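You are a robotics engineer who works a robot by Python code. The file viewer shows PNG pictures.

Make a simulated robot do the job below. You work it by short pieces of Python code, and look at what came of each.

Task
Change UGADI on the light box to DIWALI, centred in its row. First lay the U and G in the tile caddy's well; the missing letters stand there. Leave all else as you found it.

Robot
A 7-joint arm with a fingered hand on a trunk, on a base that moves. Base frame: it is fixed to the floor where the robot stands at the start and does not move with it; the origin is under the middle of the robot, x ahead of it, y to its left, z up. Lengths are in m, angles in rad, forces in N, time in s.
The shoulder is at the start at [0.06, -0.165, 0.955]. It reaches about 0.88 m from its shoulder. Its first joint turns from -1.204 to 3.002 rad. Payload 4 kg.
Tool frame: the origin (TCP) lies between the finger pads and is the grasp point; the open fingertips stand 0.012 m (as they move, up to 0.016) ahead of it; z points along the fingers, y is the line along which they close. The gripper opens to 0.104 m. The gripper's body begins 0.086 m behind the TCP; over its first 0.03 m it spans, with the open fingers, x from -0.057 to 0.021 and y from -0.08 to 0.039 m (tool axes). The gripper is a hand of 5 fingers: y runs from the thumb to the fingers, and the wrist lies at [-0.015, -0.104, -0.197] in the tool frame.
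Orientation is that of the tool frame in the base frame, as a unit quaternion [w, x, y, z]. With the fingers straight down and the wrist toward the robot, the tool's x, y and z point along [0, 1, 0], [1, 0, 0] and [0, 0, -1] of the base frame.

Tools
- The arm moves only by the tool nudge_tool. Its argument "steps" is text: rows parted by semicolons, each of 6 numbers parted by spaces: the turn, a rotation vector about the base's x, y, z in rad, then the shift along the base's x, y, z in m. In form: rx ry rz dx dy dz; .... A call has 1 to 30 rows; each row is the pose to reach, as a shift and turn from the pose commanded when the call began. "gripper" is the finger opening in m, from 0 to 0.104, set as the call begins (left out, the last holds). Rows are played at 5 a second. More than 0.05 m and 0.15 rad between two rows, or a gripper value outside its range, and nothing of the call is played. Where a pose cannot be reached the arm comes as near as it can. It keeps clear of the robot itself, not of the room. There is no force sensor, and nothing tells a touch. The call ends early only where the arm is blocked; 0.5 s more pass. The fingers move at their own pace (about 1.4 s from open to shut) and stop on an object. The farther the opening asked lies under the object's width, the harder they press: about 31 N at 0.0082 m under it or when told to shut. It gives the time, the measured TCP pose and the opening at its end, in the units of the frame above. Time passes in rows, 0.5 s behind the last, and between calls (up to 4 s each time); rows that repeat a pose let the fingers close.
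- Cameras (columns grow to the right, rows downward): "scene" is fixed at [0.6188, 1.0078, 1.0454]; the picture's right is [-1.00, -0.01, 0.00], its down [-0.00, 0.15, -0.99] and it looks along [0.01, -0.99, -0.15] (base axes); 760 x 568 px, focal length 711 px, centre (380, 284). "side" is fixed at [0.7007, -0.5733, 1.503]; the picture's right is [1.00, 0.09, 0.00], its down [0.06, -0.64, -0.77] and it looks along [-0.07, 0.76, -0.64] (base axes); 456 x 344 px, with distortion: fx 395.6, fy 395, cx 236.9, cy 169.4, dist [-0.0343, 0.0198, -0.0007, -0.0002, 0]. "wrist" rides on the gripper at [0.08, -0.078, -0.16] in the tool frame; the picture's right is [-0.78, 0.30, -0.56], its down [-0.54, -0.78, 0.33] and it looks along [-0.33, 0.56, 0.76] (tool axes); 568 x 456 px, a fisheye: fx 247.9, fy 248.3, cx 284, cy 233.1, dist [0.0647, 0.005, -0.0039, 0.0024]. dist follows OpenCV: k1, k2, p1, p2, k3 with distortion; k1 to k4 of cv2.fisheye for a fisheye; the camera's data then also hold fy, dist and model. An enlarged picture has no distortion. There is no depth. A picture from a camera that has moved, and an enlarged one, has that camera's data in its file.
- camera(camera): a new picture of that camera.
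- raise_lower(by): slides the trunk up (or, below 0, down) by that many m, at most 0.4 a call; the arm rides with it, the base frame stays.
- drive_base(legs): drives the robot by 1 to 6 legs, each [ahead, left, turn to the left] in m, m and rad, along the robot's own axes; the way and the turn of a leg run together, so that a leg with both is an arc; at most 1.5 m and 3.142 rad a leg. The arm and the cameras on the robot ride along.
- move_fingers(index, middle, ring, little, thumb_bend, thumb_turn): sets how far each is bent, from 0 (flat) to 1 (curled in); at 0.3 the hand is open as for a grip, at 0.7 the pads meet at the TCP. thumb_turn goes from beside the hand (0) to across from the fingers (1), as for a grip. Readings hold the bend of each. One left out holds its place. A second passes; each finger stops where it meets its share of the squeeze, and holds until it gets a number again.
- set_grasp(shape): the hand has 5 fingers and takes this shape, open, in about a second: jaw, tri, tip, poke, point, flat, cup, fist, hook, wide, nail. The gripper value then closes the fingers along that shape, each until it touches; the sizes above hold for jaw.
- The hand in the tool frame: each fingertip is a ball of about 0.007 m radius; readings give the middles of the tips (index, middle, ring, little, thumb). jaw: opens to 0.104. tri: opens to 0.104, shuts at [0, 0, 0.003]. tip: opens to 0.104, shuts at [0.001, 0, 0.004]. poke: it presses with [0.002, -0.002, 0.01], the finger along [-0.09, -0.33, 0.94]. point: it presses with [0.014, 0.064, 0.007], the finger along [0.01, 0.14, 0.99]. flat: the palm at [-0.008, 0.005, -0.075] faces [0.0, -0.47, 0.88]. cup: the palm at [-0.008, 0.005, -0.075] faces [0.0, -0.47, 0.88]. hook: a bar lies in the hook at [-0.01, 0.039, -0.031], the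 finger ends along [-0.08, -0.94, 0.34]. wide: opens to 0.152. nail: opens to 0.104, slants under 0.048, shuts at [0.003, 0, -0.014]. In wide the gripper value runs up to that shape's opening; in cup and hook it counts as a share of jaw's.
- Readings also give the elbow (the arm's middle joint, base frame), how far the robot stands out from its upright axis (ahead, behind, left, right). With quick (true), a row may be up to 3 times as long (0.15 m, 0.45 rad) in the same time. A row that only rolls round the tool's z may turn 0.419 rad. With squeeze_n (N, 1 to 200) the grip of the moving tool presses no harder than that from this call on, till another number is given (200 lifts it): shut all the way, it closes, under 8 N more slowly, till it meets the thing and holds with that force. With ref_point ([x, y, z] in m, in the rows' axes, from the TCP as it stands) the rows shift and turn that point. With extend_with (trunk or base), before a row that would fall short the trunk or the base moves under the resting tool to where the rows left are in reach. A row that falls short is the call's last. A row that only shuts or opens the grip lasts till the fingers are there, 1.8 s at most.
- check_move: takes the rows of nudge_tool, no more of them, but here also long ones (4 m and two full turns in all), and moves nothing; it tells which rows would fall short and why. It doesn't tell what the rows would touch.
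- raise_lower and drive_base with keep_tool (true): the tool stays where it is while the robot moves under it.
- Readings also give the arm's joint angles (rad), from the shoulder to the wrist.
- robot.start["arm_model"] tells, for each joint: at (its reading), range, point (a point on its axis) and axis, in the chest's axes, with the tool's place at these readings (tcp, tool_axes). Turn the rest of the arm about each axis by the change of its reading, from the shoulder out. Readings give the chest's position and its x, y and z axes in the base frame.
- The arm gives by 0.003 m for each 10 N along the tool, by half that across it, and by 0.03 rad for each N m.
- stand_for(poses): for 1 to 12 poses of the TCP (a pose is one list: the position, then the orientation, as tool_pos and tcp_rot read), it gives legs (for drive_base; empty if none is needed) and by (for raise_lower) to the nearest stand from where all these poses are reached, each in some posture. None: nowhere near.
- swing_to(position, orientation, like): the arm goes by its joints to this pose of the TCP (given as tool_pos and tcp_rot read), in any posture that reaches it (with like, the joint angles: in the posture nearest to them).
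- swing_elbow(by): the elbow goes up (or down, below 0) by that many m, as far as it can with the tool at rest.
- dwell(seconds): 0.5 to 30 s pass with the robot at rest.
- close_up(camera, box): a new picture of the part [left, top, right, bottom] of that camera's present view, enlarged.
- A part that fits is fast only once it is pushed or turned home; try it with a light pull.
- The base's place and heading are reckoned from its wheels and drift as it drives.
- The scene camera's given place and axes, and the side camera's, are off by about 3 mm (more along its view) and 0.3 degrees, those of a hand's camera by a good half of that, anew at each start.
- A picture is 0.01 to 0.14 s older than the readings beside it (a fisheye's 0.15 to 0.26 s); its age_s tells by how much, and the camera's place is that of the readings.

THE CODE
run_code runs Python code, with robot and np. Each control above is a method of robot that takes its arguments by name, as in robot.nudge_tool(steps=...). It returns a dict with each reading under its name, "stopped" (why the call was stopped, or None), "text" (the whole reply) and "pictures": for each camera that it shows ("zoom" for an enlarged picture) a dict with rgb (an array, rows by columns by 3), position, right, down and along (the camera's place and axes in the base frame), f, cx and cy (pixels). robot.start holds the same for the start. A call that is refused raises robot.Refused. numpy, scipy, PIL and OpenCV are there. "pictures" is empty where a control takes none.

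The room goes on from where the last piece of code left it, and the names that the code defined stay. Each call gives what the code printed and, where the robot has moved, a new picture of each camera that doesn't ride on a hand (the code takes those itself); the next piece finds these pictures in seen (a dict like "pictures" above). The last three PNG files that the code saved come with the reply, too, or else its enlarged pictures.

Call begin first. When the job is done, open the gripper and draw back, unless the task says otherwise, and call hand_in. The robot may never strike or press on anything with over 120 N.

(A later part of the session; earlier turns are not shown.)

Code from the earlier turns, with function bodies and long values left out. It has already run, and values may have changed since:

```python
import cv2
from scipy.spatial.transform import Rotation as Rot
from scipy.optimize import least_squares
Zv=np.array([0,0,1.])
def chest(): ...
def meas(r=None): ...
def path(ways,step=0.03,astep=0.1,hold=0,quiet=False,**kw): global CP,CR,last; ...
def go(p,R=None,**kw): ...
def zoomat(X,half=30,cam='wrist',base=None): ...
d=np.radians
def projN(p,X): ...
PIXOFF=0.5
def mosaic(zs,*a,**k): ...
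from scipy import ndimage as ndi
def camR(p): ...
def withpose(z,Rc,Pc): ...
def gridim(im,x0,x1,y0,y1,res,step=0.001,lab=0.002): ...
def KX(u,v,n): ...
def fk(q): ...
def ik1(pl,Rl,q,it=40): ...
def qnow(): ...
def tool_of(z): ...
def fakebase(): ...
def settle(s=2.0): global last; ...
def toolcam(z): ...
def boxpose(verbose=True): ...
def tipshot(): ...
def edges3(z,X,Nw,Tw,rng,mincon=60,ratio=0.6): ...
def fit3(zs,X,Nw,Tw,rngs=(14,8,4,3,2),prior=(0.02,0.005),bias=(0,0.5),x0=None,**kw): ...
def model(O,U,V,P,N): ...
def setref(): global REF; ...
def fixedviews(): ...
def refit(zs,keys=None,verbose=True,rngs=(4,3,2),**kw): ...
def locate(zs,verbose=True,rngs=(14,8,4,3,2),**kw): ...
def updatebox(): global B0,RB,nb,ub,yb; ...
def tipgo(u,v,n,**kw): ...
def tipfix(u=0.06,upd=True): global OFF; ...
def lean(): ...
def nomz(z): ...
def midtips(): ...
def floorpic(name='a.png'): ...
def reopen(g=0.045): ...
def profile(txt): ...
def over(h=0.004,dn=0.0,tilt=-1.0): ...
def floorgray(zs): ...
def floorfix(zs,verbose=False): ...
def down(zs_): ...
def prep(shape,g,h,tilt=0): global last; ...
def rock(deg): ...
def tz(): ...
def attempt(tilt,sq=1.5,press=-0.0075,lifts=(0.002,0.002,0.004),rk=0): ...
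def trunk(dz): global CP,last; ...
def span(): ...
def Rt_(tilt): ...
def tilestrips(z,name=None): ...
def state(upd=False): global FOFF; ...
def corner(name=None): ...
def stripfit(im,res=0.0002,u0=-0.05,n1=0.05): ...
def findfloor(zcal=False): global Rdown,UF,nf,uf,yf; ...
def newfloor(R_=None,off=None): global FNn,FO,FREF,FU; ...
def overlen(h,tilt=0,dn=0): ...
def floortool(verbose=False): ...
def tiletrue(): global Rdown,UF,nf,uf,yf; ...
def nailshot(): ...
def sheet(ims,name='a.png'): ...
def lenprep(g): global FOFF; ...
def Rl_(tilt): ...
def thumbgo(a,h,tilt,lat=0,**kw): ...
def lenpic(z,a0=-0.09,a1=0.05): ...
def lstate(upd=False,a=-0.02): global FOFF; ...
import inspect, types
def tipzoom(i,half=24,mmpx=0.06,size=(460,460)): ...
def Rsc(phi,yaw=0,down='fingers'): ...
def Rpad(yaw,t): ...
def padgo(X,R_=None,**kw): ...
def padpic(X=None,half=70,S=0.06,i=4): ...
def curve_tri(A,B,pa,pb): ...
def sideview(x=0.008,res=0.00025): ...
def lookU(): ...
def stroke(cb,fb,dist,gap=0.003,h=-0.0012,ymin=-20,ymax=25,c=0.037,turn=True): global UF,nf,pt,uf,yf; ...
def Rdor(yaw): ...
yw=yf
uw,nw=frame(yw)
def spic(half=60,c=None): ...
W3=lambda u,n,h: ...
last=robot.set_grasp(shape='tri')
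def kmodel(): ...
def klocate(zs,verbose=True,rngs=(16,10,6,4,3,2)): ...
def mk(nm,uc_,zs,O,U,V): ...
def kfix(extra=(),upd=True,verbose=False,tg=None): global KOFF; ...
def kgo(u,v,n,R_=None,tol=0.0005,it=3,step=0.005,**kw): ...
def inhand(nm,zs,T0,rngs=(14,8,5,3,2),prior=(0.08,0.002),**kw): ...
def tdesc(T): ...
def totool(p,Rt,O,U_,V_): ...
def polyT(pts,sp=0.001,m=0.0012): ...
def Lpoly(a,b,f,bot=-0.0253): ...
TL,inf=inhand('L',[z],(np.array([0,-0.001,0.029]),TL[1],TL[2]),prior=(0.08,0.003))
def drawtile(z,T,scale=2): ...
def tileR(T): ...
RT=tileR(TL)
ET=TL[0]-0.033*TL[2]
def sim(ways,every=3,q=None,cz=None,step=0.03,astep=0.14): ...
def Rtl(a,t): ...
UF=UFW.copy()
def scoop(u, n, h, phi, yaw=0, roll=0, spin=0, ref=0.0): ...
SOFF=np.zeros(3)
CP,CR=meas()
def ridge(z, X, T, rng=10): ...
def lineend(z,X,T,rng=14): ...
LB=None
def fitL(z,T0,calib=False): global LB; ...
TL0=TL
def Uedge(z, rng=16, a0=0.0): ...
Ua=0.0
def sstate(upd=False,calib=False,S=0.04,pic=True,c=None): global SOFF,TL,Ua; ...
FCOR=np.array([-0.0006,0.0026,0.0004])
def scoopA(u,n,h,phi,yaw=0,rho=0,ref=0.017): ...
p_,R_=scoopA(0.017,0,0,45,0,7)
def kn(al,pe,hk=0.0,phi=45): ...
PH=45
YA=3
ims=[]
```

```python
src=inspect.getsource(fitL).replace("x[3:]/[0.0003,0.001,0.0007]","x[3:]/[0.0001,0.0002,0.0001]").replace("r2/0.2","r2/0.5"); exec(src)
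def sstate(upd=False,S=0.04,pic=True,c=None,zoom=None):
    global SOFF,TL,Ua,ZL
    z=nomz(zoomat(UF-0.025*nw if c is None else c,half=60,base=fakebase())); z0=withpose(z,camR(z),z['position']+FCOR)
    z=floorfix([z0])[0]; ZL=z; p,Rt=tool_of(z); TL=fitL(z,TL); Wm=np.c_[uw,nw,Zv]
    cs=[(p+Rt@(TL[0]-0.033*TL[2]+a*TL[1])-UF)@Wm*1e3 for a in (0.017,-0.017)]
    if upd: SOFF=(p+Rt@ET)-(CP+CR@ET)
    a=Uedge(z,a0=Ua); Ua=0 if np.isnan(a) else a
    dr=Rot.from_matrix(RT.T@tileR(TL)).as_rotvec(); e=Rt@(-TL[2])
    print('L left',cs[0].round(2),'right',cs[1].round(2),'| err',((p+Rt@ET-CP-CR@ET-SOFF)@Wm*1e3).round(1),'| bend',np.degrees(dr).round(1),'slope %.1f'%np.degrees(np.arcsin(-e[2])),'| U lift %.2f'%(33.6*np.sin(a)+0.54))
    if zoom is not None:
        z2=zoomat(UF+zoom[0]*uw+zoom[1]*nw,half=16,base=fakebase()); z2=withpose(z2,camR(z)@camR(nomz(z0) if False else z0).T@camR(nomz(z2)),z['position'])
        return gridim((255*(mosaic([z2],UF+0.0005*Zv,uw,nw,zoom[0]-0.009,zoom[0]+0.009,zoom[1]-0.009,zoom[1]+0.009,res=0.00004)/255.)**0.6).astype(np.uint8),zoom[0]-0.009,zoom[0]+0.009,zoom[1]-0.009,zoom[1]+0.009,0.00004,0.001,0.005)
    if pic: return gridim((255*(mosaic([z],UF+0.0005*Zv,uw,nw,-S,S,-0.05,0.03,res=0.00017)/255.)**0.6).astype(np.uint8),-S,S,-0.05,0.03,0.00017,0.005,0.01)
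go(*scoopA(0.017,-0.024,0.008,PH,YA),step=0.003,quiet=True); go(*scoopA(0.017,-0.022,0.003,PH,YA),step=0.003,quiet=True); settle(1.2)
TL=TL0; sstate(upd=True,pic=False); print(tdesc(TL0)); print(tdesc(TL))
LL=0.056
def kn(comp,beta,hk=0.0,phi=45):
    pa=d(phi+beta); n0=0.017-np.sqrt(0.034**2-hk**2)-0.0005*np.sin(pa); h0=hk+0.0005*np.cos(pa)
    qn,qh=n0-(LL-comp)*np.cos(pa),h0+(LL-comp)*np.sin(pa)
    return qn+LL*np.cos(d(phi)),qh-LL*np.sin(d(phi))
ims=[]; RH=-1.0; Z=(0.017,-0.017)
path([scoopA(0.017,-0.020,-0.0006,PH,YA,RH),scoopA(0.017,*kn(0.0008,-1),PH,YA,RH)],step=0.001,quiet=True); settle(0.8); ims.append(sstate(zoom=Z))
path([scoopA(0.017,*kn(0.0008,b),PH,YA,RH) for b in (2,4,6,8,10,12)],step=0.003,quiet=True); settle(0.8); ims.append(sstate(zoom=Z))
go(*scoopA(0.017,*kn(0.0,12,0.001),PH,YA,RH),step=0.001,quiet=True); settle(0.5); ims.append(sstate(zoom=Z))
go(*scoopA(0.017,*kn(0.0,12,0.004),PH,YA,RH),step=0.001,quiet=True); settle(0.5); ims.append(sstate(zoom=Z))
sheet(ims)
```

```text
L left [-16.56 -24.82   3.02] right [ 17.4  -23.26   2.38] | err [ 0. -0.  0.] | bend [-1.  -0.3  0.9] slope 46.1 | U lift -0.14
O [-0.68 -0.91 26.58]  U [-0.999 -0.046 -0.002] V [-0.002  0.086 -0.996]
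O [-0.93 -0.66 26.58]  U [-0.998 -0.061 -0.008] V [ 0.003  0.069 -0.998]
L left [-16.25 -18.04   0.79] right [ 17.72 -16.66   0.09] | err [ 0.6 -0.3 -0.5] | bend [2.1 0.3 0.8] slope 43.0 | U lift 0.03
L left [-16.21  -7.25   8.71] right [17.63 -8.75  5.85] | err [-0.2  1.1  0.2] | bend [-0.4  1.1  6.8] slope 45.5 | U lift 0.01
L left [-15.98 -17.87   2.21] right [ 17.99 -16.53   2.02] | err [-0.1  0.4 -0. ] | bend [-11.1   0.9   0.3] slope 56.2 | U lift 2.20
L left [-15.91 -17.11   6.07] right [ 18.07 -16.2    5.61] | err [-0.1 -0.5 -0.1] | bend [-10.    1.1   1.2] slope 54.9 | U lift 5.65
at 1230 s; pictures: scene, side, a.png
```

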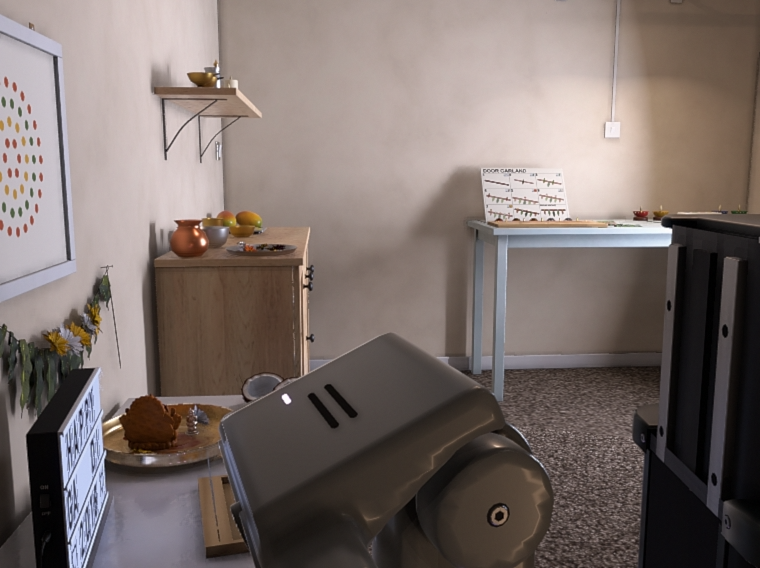

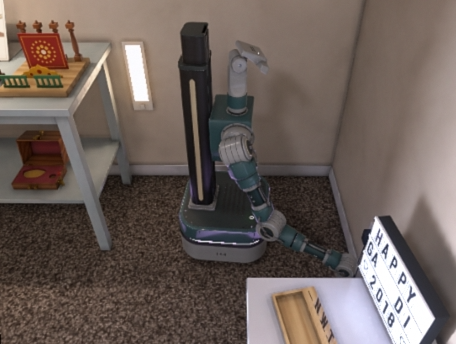

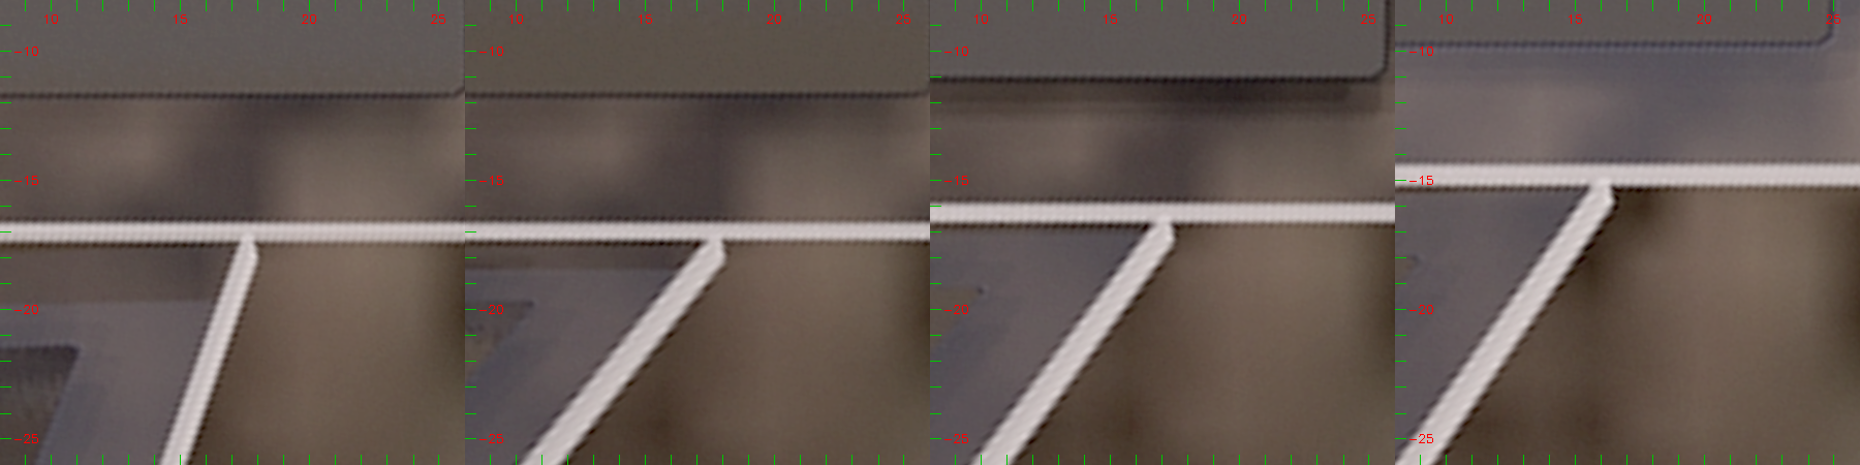

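```python
ims=[sstate()]
if 33.6*np.sin(Ua)>3:
    w=[scoopA(0.017,*kn(0.0,11,0.008),PH,5,RH),scoopA(0.017,*kn(0.0,9,0.009),PH,6,10)]
    path(w,step=0.002,astep=0.04,quiet=True); settle(0.5); ims.append(sstate())
    w=[scoopA(0.017,*kn(0.0,8,0.009),PH,-3,10),scoopA(0.017,*kn(0.0,6,0.009),PH,-10,10)]
    path(w,step=0.002,astep=0.03,quiet=True); settle(0.6); ims.append(sstate())
sheet(ims)
```

```text
L left [-15.86 -15.48   7.21] right [ 18.1  -16.18   5.62] | err [-0.1 -0.5 -0.1] | bend [-9.9  1.4  4.5] slope 54.9 | U lift 5.64
L left [-16.44 -14.1    7.71] right [ 16.95 -11.43  13.58] | err [-1.1  0.1  0. ] | bend [-2.4  0.8  0.8] slope 45.8 | U lift -1.13
L left [-15.16  -7.43   6.47] right [ 17.68 -14.02  12.28] | err [ 0.3 -0.1  0.4] | bend [-2.3  0.8  0.8] slope 45.7 | U lift -0.88
at 1236 s; pictures: scene, side, a.png
```

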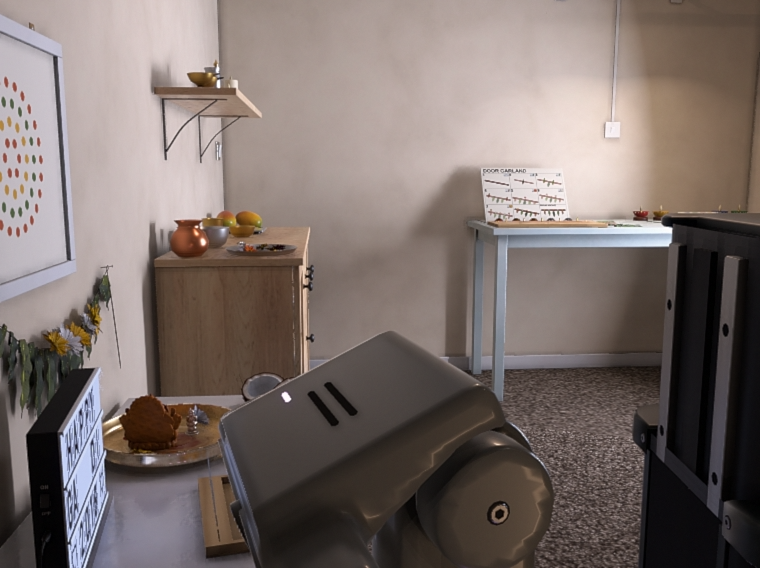

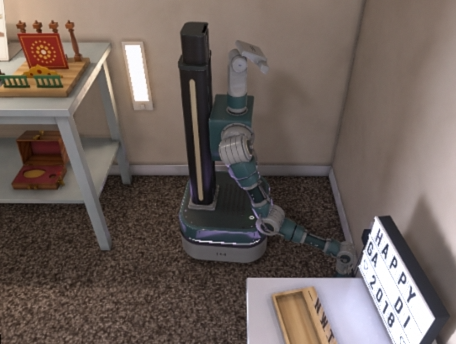

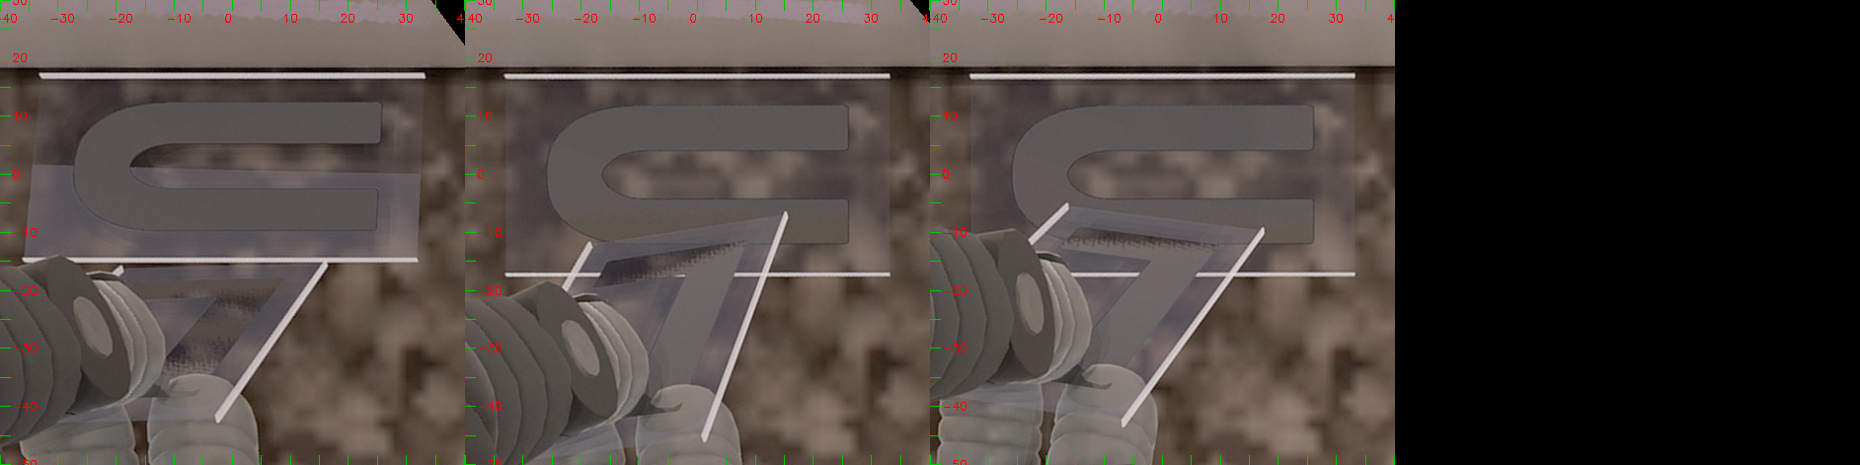

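```python
def refree():
    global TL0,RT,ET
    settle(1.2); sstate(pic=False); sstate(pic=False); TL0=TL; RT=tileR(TL); ET=TL[0]-0.033*TL[2]; print(tdesc(TL))
go(*scoopA(0.017,-0.026,0.008,PH,3,0),step=0.004,astep=0.05,quiet=True); Ua=0; refree()
go(*scoopA(0.017,-0.022,0.003,PH,YA,RH),step=0.003,quiet=True); settle(1.2); sstate(upd=True,pic=False)
def setTL(beta):
    global TL
    Rm=Rot.from_rotvec(-d(beta)*RT[:,0]).as_matrix(); piv=np.array([0,TL0[0][1]+TL0[2][1]*0.023,0.0035]); TL=(piv+Rm@(TL0[0]-piv),Rm@TL0[1],Rm@TL0[2])
ims=[]; YA=4
path([scoopA(0.017,-0.020,-0.0006,PH,YA,RH),scoopA(0.017,*kn(0.0008,-1),PH,YA,RH)],step=0.001,quiet=True); settle(0.5); ims.append(sstate(zoom=Z))
path([scoopA(0.017,*kn(0.0008,b),PH,YA,RH) for b in (2,4,6,8,10,12,14,16)],step=0.003,quiet=True); settle(0.5); setTL(16); ims.append(sstate(zoom=Z))
go(*scoopA(0.017,*kn(0.0,16,0.003),PH,YA,RH),step=0.001,quiet=True); settle(0.5); ims.append(sstate(zoom=Z))
for rho in (1,3,5):
    if 33.6*np.sin(Ua)<1.0: break
    go(*scoopA(0.017,*kn(0.0,16,0.004+0.0003*rho),PH,YA,rho),step=0.001,astep=0.008,quiet=True); settle(0.5); ims.append(sstate(zoom=Z))
ims.append(cv2.resize(sstate(),ims[0].shape[1::-1]))
sheet(ims)
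```

```text
L left [-15.58 -29.23   7.07] right [ 18.41 -28.22   7.21] | err [ 0.7 -0.2  0.5] | bend [-2.2  0.8  0.7] slope 47.3 | U lift -0.69
L left [-15.59 -29.22   7.03] right [ 18.4  -28.2    7.17] | err [ 0.7 -0.2  0.5] | bend [-2.2  0.8  0.7] slope 47.3 | U lift -0.70
O [-0.56 -0.03 26.52]  U [-0.998 -0.059  0.012] V [-0.015  0.047 -0.999]
L left [-17.44 -24.59   3.4 ] right [ 16.52 -22.92   2.9 ] | err [-0.  0.  0.] | bend [0.1 0.  0.1] slope 45.0 | U lift -0.60
L left [-16.52 -18.76   0.15] right [ 17.41 -16.51  -0.23] | err [ 0.1  0.4 -0.1] | bend [ 1.   0.4 -0.2] slope 44.2 | U lift 0.06
L left [-15.92 -19.13  -0.47] right [ 17.96 -16.29  -1.07] | err [ 0.9  0.6 -0.7] | bend [-16.   -0.5  -0.7] slope 61.2 | U lift -0.05
L left [-15.38 -18.5    3.12] right [ 18.54 -16.17   3.04] | err [ 0.2  0.2 -0.9] | bend [-15.    0.8  -0.6] slope 59.8 | U lift 3.77
L left [-15.44 -18.42   3.26] right [ 18.47 -16.11   4.27] | err [-0.1  1.1 -0.4] | bend [-16.2   0.8  -0.6] slope 60.9 | U lift 4.79
L left [-14.24 -14.95   5.45] right [ 19.73 -15.94   6.43] | err [ 0.2  0.2 -0.2] | bend [-14.6   2.4   5.2] slope 59.2 | U lift 6.45
L left [-13.87 -15.3    4.46] right [ 20.07 -16.1    6.45] | err [ 0.4  0.4 -0.4] | bend [-15.3   2.1   5. ] slope 59.7 | U lift 6.27
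L left [-13.87 -15.32   4.44] right [ 20.06 -16.09   6.43] | err [ 0.4  0.4 -0.4] | bend [-15.3   2.    5. ] slope 59.7 | U lift 6.26
at 1253 s; pictures: scene, side, a.png
```

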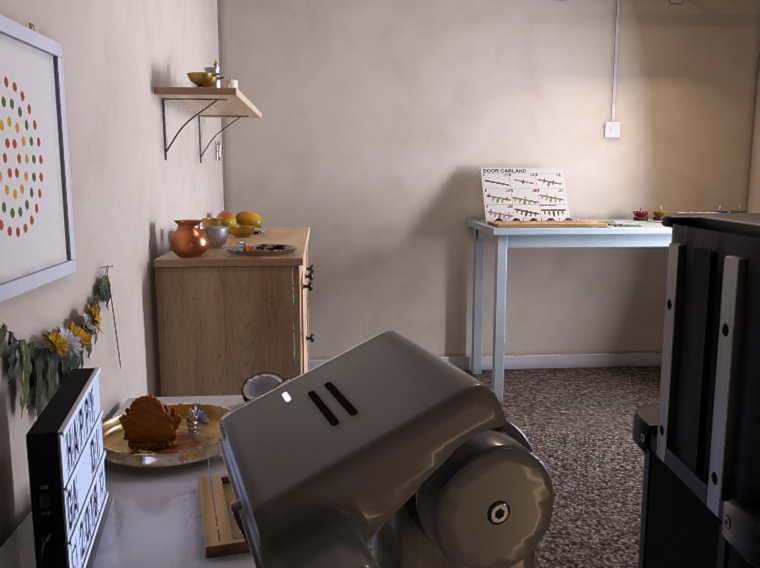

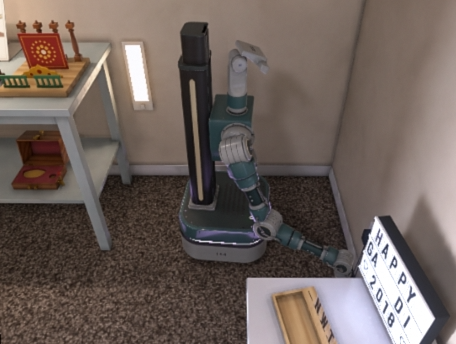

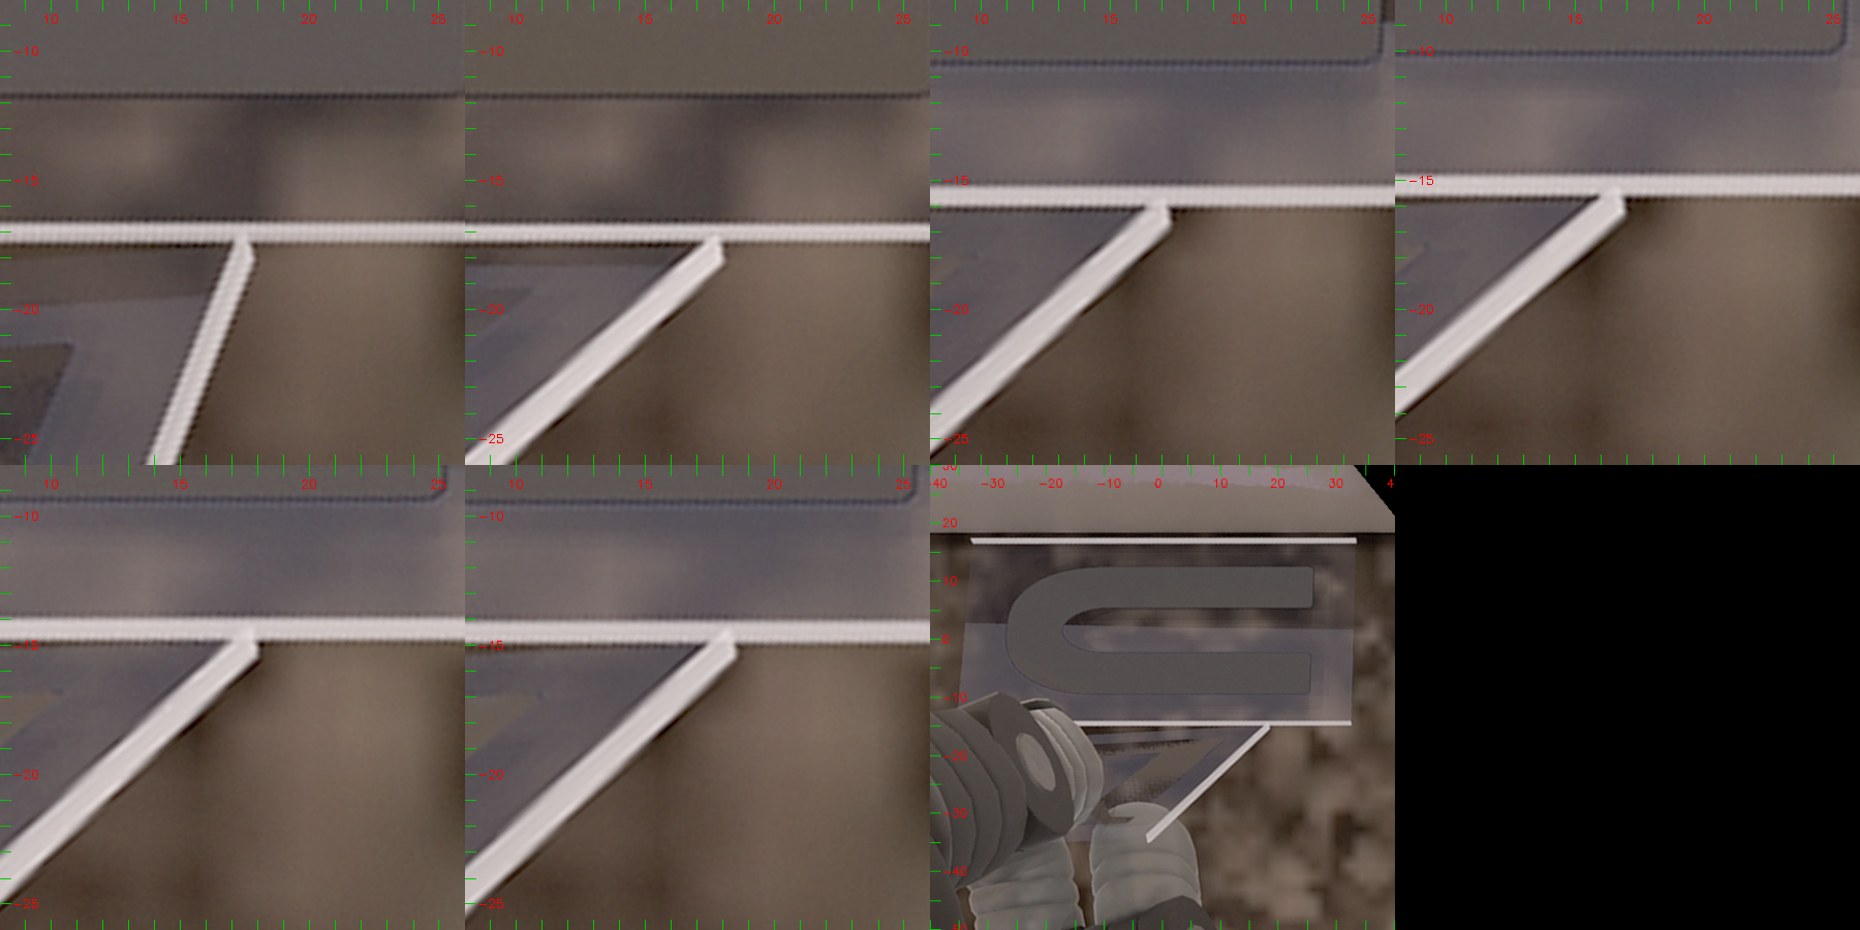

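```python
XA=UF+0.020*uw-0.0162*nw+0.0065*Zv-SOFF
def turnabout(X,rv,astep=0.008,shift=np.zeros(3)):
    n_=max(1,int(np.ceil(np.linalg.norm(rv)/astep))); P0,R0=CP.copy(),CR.copy(); ways=[]
    for s in np.arange(1,n_+1)/n_:
        Rm=Rot.from_rotvec(rv*s).as_matrix(); ways.append((X+Rm@(P0-X)+shift*s,Rm@R0))
    path(ways,step=0.01,astep=0.1,quiet=True)
ims=[sstate()]
for k in range(3):
    if not 33.6*np.sin(Ua)>2: break
    turnabout(XA,d(-3)*Zv); settle(0.5); ims.append(sstate())
sheet(ims)
```

```text
L left [-13.91 -15.6    4.31] right [ 20.02 -16.12   6.42] | err [ 0.4  0.4 -0.4] | bend [-15.3   1.9   4.5] slope 59.8 | U lift 6.26
L left [-17.77  -3.65  12.61] right [16.17 -2.97 14.67] | err [-0.4  0.8 -0.4] | bend [-0.  -1.1  0.9] slope 44.9 | U lift nan
at 1255 s; pictures: scene, side, a.png
```

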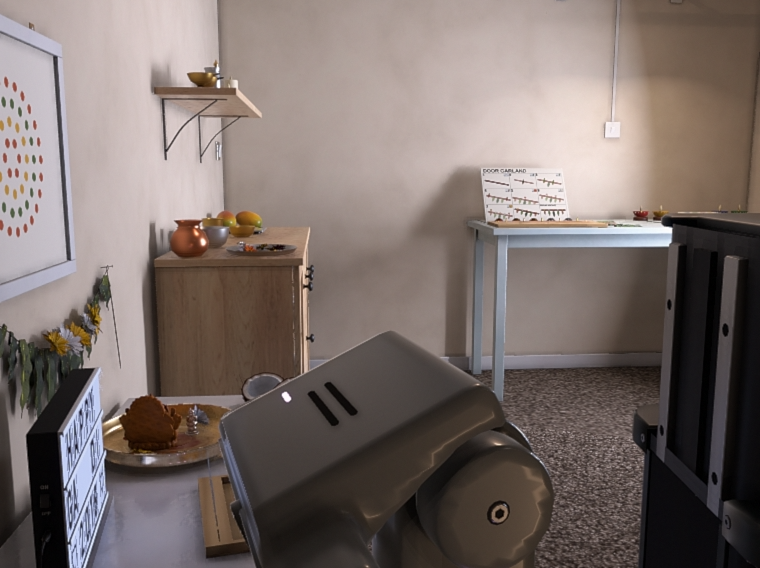

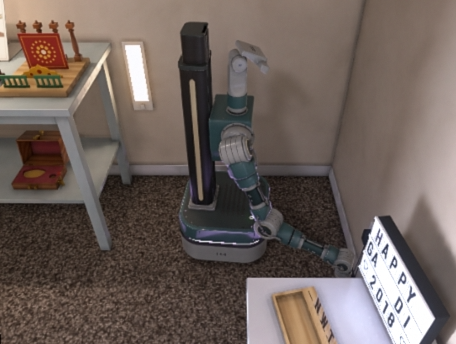

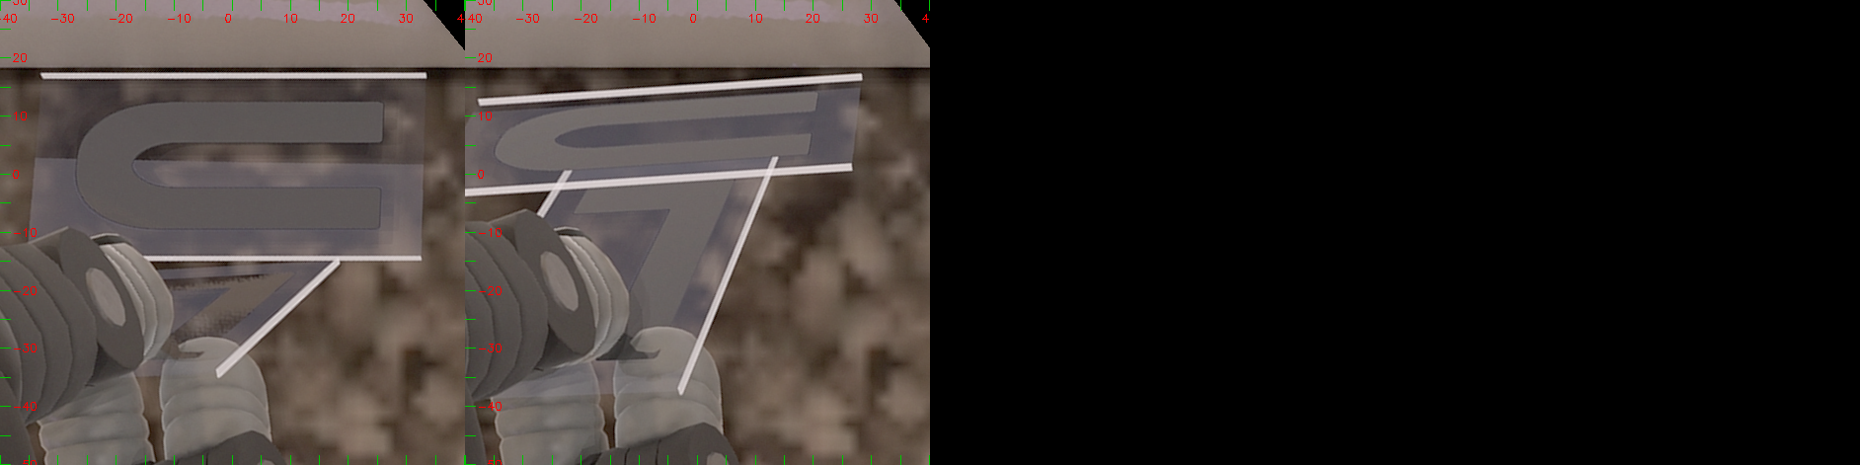

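```python
def mid(u,n,h,phi,yaw=0,rho=0): return scoopA(u,n,h,phi,yaw,rho,ref=0.0)
ims=[]
path([mid(-0.003,0.004,0.007,40,1,2)],step=0.002,astep=0.02,quiet=True); settle(0.6); ims.append(sstate(upd=True,S=0.045))
path([mid(-0.0045,0.012,0.0018,33,0,0)],step=0.002,astep=0.02,quiet=True); settle(0.8); ims.append(sstate(upd=True,S=0.045))
sheet(ims)
```

```text
L left [-21.29   4.84   9.19] right [12.68  5.82 10.18] | err [ 0. -0.  0.] | bend [ 0.7 -0.6 -0.1] slope 39.3 | U lift nan
L left [-21.72  10.63  -0.07] right [12.27 10.86 -1.18] | err [ 0. -0.  0.] | bend [-0.9 -1.3  1.6] slope 34.2 | U lift nan
at 1260 s; pictures: scene, side, a.png
```

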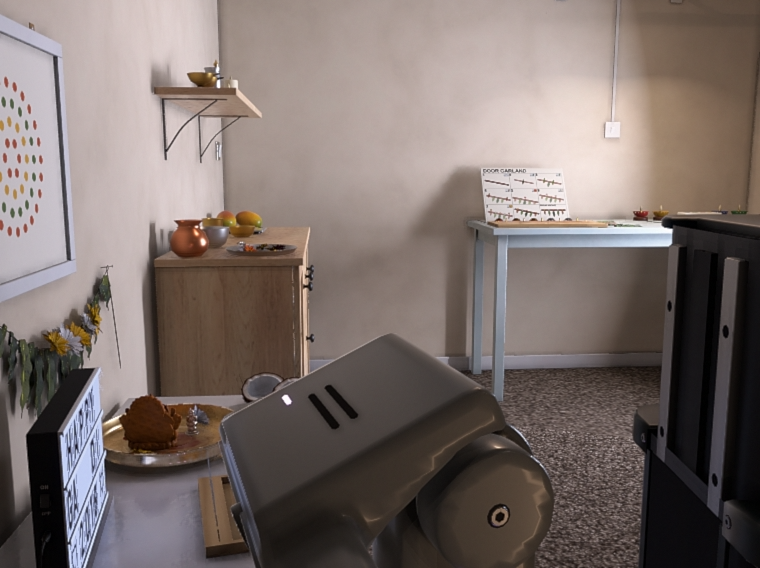

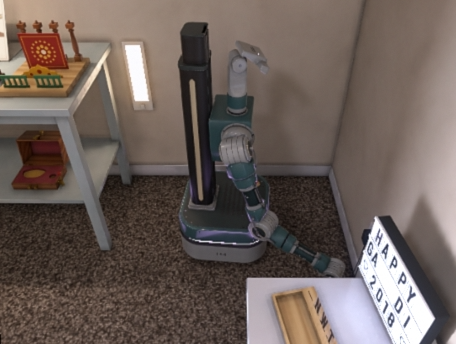

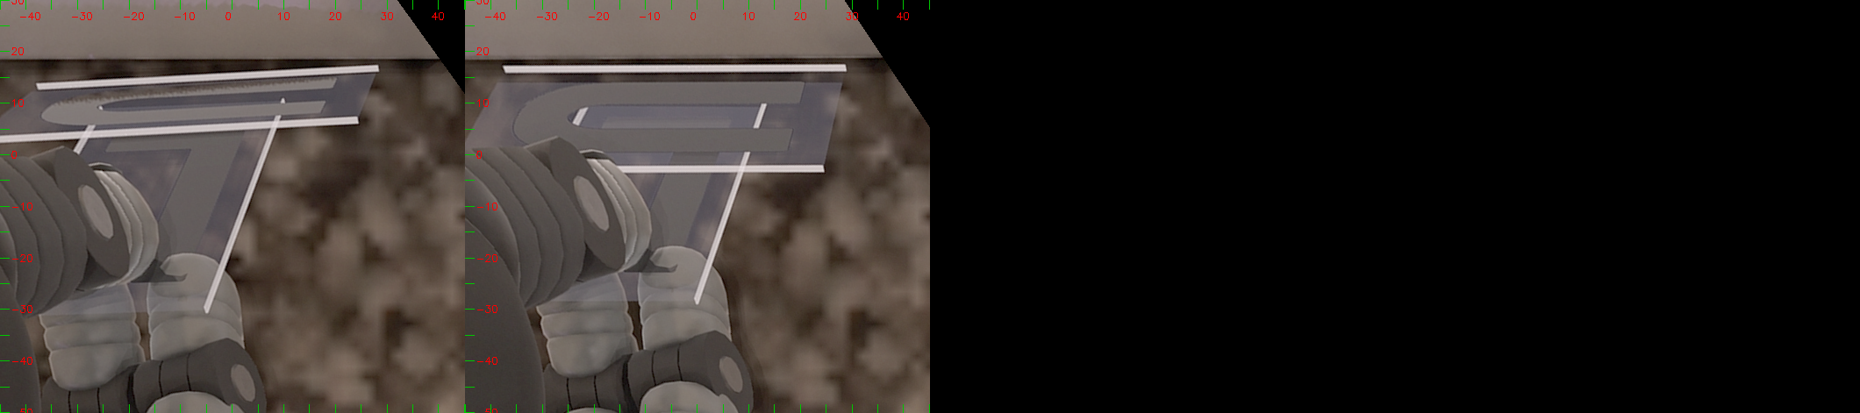

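```python
def view_up(half=48,name=None):
    pm,Rm=meas(); z=zoomat(pm+Rm@[0,0,0.038],half=half,base=fakebase()); zz=toolcam(z)
    O=ET-0.001*RT[:,1]; im=mosaic([zz],O,RT[:,0],RT[:,2],-0.045,0.045,-0.07,0.015,res=0.0002)
    return gridim((255*(im/255.)**0.65).astype(np.uint8),-0.045,0.045,-0.07,0.015,0.0002,0.005,0.01)
ims=[]
path([mid(-0.0045,0.015,0.0008,31)],step=0.001,astep=0.02,quiet=True); settle(0.8); sstate(upd=True,pic=False); ims.append(view_up())
path([mid(-0.0045,0.0148,0.006,29)],step=0.001,astep=0.02,quiet=True); settle(0.8); sstate(upd=True,pic=False); ims.append(view_up())
path([mid(-0.0045,0.0145,0.014,24)],step=0.001,astep=0.015,quiet=True); settle(0.8); sstate(upd=True,pic=False); ims.append(view_up())
ims.append(cv2.resize(sstate(S=0.045),ims[0].shape[1::-1]))
sheet(ims)
```

```text
L left [-22.58  17.78   3.23] right [11.3  16.18  0.78] | err [-0. -0.  0.] | bend [-0.1  0.4  5. ] slope 30.9 | U lift nan
L left [-22.83  14.31   7.44] right [10.96 12.93  3.89] | err [-0.  0.  0.] | bend [-1.9 -0.7  6.5] slope 31.1 | U lift nan
L left [-22.82  14.36  13.55] right [10.99 13.19 10.19] | err [-0.  0.  0.] | bend [-1.6 -0.5  6.1] slope 25.7 | U lift nan
L left [-22.97  13.18  11.26] right [11.01 13.14 10.21] | err [-0.  0. -0.] | bend [-1.7 -0.5  1.7] slope 25.8 | U lift nan
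at 1266 s; pictures: scene, side, a.png
```

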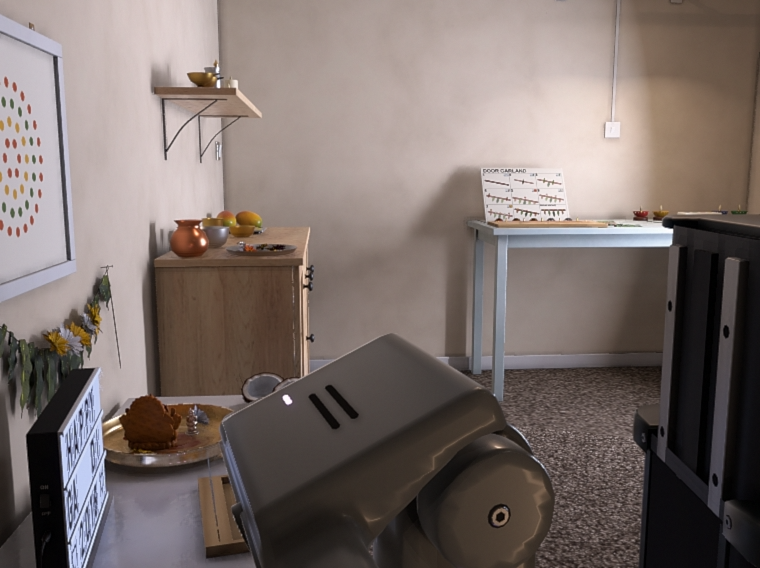

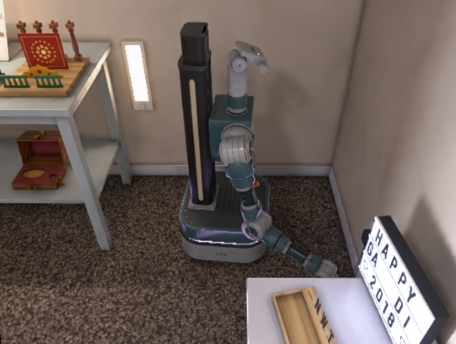

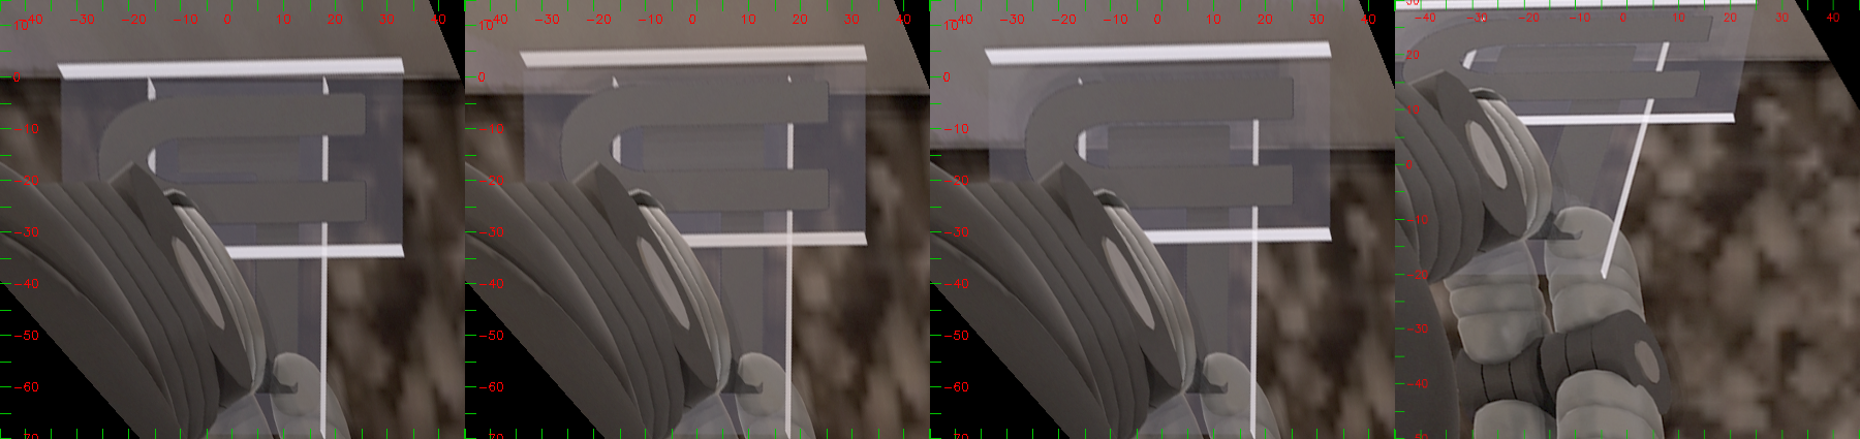

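```python
ways=[mid(-0.0045,0.0148,0.03,15),mid(-0.0045,0.0148,0.045,7),mid(-0.0045,0.0148,0.06,0),mid(-0.0045,0.0148,0.065,-4),mid(-0.0045,-0.05,0.10,-4),mid(-0.0045,-0.07,0.2,-4),mid(-0.0045,-0.07,0.3,-4)]
print(qnow(),last['elbow']); rows=sim(ways,every=1)
```

```text
[ 0.218  0.134  0.414  1.07   0.284 -0.925  2.456] [0.6881, 0.4946, 0.317]
0 [ 0.18  0.13  0.43  1.09  0.36 -0.85  2.4 ] el [0.68 0.5  0.31] wr [0.95 0.36 0.21]
1 [ 0.15  0.12  0.44  1.11  0.46 -0.78  2.33] el [0.66 0.5  0.31] wr [0.93 0.36 0.21]
2 [ 0.1   0.13  0.45  1.1   0.67 -0.65  2.16] el [0.65 0.5  0.31] wr [0.91 0.36 0.19]
3 [ 0.07  0.14  0.43  1.08  0.93 -0.55  1.96] el [0.64 0.5  0.31] wr [0.9  0.36 0.17]
4 [ 0.07  0.15  0.42  1.03  1.14 -0.5   1.78] el [0.64 0.49 0.31] wr [0.89 0.36 0.16]
5 [-0.01  0.14  0.43  1.16  1.09 -0.53  1.86] el [0.61 0.5  0.31] wr [0.87 0.36 0.17]
6 [-0.09  0.13  0.45  1.27  1.06 -0.56  1.92] el [0.58 0.5  0.31] wr [0.85 0.36 0.18]
7 [-0.16  0.12  0.46  1.37  1.05 -0.59  1.95] el [0.56 0.5  0.31] wr [0.82 0.35 0.2 ]
8 [-0.19  0.11  0.48  1.48  0.97 -0.64  2.05] el [0.55 0.5  0.31] wr [0.82 0.35 0.22]
9 [-0.22  0.1   0.5   1.58  0.91 -0.7   2.14] el [0.54 0.51 0.31] wr [0.81 0.35 0.25]
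10 [-0.25  0.1   0.52  1.68  0.87 -0.76  2.21] el [0.53 0.51 0.31] wr [0.81 0.35 0.27]
11 [-0.27  0.09  0.53  1.77  0.83 -0.82  2.27] el [0.52 0.51 0.31] wr [0.8  0.35 0.3 ]
12 [-0.27  0.1   0.55  1.85  0.8  -0.88  2.33] el [0.52 0.51 0.31] wr [0.8  0.35 0.32]
13 [-0.27  0.1   0.56  1.92  0.77 -0.94  2.39] el [0.52 0.51 0.31] wr [0.8  0.35 0.35]
14 [-0.26  0.11  0.57  1.99  0.75 -1.    2.45] el [0.53 0.5  0.31] wr [0.8  0.35 0.37]
15 [-0.25  0.13  0.59  2.05  0.73 -1.07  2.5 ] el [0.53 0.5  0.31] wr [0.8  0.35 0.4 ]
at 1266 s; pictures: none, as the robot has not moved
```

```python
ims=[]
def lstate2(upd=True):
    global SOFF
    z=nomz(zoomat(UF-0.06*nw+0.03*uw,half=80,base=fakebase())); z=withpose(z,camR(z),z['position']+FCOR)
    try:
        z=floorfix([z])[0]; p,Rt=tool_of(z)
        if upd: SOFF=(p+Rt@ET)-(CP+CR@ET)
        print('edge',((p+Rt@ET-UF)@np.c_[uw,nw,Zv]*1e3).round(1),'slope %.1f roll %.1f'%(np.degrees(np.arcsin(-(Rt@RT[:,2])[2])),np.degrees(np.arcsin((Rt@RT[:,0])[2]))),qnow())
    except Exception as e: print('nofix',qnow())
for h,ph in [(0.03,16),(0.045,8),(0.058,1),(0.062,-4)]:
    path([mid(-0.0045,0.015,h,ph)],step=0.002,astep=0.015,quiet=True); settle(0.8); lstate2(); ims.append(view_up())
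sheet(ims)
```

```text
edge [-3.4 15.8 30.7] slope 16.0 roll 0.0 [ 0.155  0.122  0.443  1.114  0.431 -0.806  2.344]
edge [-5.8 14.1 44.2] slope 8.0 roll -0.2 [ 0.068  0.199  0.309  1.117  0.677 -0.616  2.318]
edge [-3.1 14.  57.9] slope 1.3 roll -0.1 [ 0.04   0.216  0.29   1.089  0.927 -0.497  2.121]
edge [-5.1 16.7 62.6] slope -3.9 roll -0.1 [ 0.045  0.22   0.274  1.018  1.225 -0.414  1.84 ]
at 1278 s; pictures: scene, side, a.png
```

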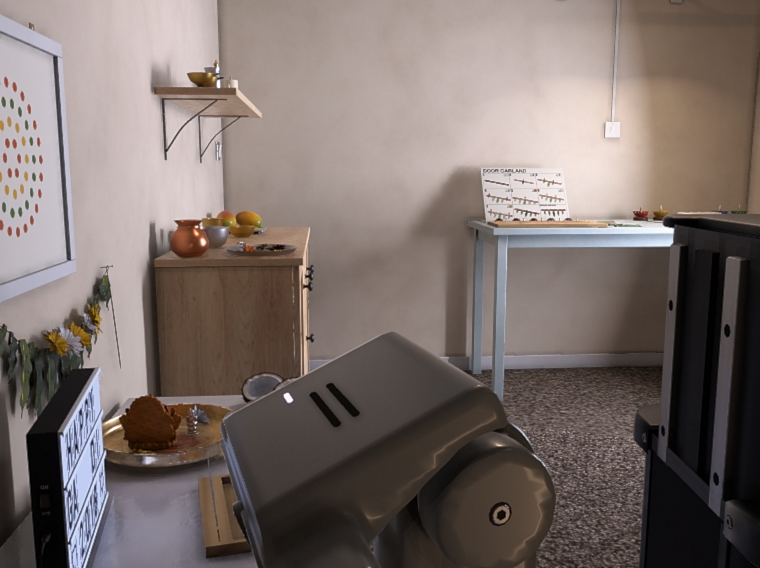

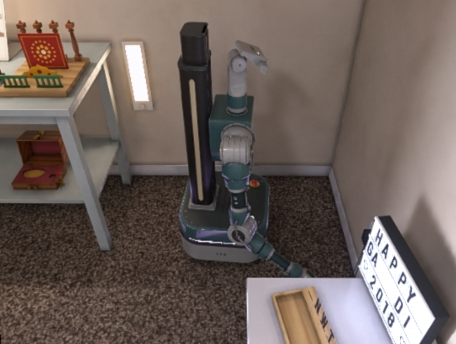

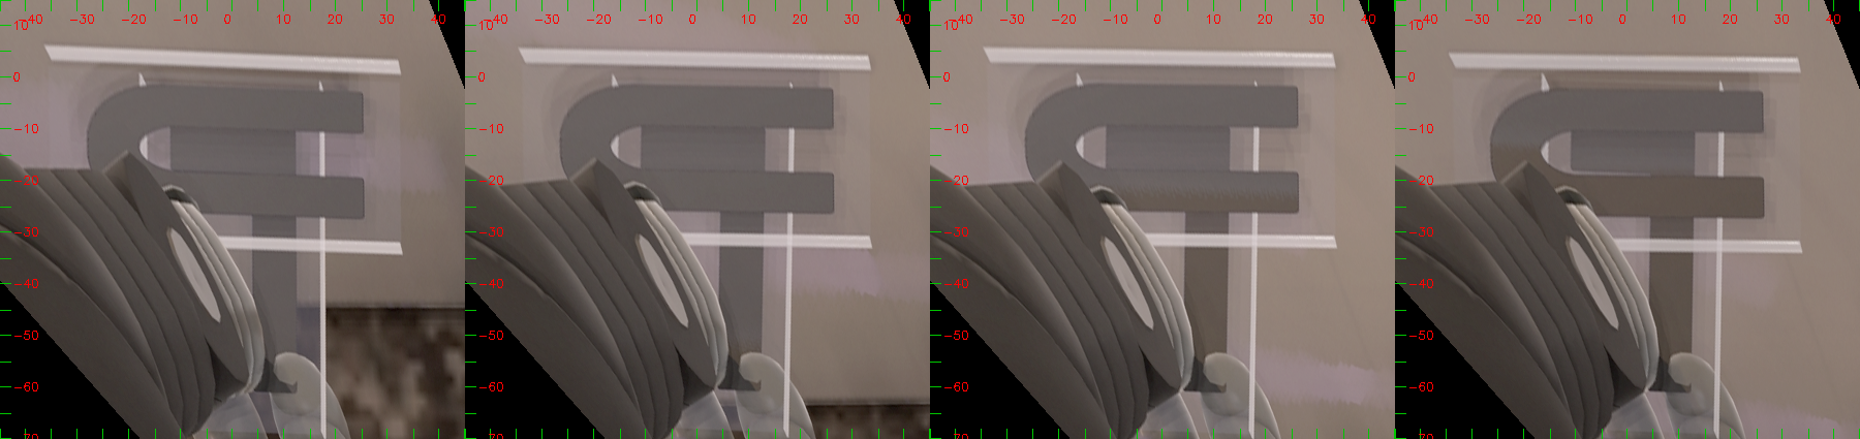

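```python
ims=[]
path([mid(-0.0045,-0.005,0.066,-4)],step=0.002,quiet=True); settle(0.8); ims.append(view_up())
trunk(0.03); settle(0.8); ims.append(view_up())
trunk(0.10); settle(0.8); ims.append(view_up()); print(CP,meas()[0],last['chest position'])
sheet(ims)
def scoopW(X,phi,psi):
    R_=Rsc(d(phi),d(psi)-yw)@RT.T; return np.array(X)-R_@ET,R_
c,Rc=chest()
for cz in (0.95,1.05):
  for psi,un in [(-73.2,(-0.05,0)),(16.8,(-0.06,0.02)),(-30,(-0.05,0.005))]:
    for phi,v in [(-3,0.07),(42,-0.009)]:
        p_,R_=scoopW(KX(un[0],v,un[1]),phi,psi); q=ik1(Rc.T@(p_-np.r_[c[:2],cz]),Rc.T@R_,qnow())
        if q is None: print(cz,psi,phi,None); continue
        pp,RR,pts,_=fk(q); print(cz,psi,phi,q.round(2),'el',(Rc@pts[3]+np.r_[c[:2],cz]).round(2),'wr',(Rc@pts[5]+np.r_[c[:2],cz]).round(2))
```

```text
[1.0684 0.355  0.1929] [1.0692 0.3554 0.1931] [0.5387, 0.7129, 0.7717]
0.95 -73.2 -3 [ 0.24 -0.08  1.29  1.89 -0.22 -0.94  3.  ] el [0.68 0.56 0.62] wr [0.75 0.25 0.7 ]
0.95 -73.2 42 [ 0.41  0.37  1.23  1.5  -0.3  -1.81  3.  ] el [0.73 0.41 0.67] wr [0.8  0.11 0.77]
0.95 16.8 -3 [-0.58  0.97  0.9   0.63  2.04 -1.4   1.29] el [0.51 0.26 0.79] wr [ 0.58 -0.04  0.7 ]
0.95 16.8 42 [-0.74  1.09  0.78  1.08  1.39 -1.3   1.97] el [0.51 0.24 0.83] wr [0.72 0.   0.77]
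0.95 -30 -3 [-0.78  0.44  1.01  1.67  1.21 -0.63  2.63] el [0.39 0.39 0.73] wr [0.6  0.15 0.7 ]
0.95 -30 42 [-0.41  0.74  0.96  1.44  0.78 -1.61  2.84] el [0.51 0.31 0.73] wr [0.73 0.07 0.77]
1.05 -73.2 -3 [ 0.26 -0.11  1.39  1.62 -0.18 -0.63  2.95] el [0.69 0.57 0.72] wr [0.75 0.25 0.7 ]
1.05 -73.2 42 [ 0.39  0.31  1.33  1.28 -0.32 -1.52  3.  ] el [0.72 0.43 0.76] wr [0.8  0.11 0.77]
1.05 16.8 -3 None
1.05 16.8 42 [-0.38  1.03  0.44  0.8   1.33 -1.16  1.81] el [0.55 0.25 0.89] wr [0.72 0.   0.77]
1.05 -30 -3 [-0.7   0.46  0.81  1.39  1.46 -0.41  2.29] el [0.42 0.38 0.81] wr [0.6  0.15 0.7 ]
1.05 -30 42 [-0.35  0.7   0.8   1.21  0.75 -1.36  2.77] el [0.52 0.32 0.81] wr [0.73 0.07 0.77]
at 1286 s; pictures: scene, side, a.png
```

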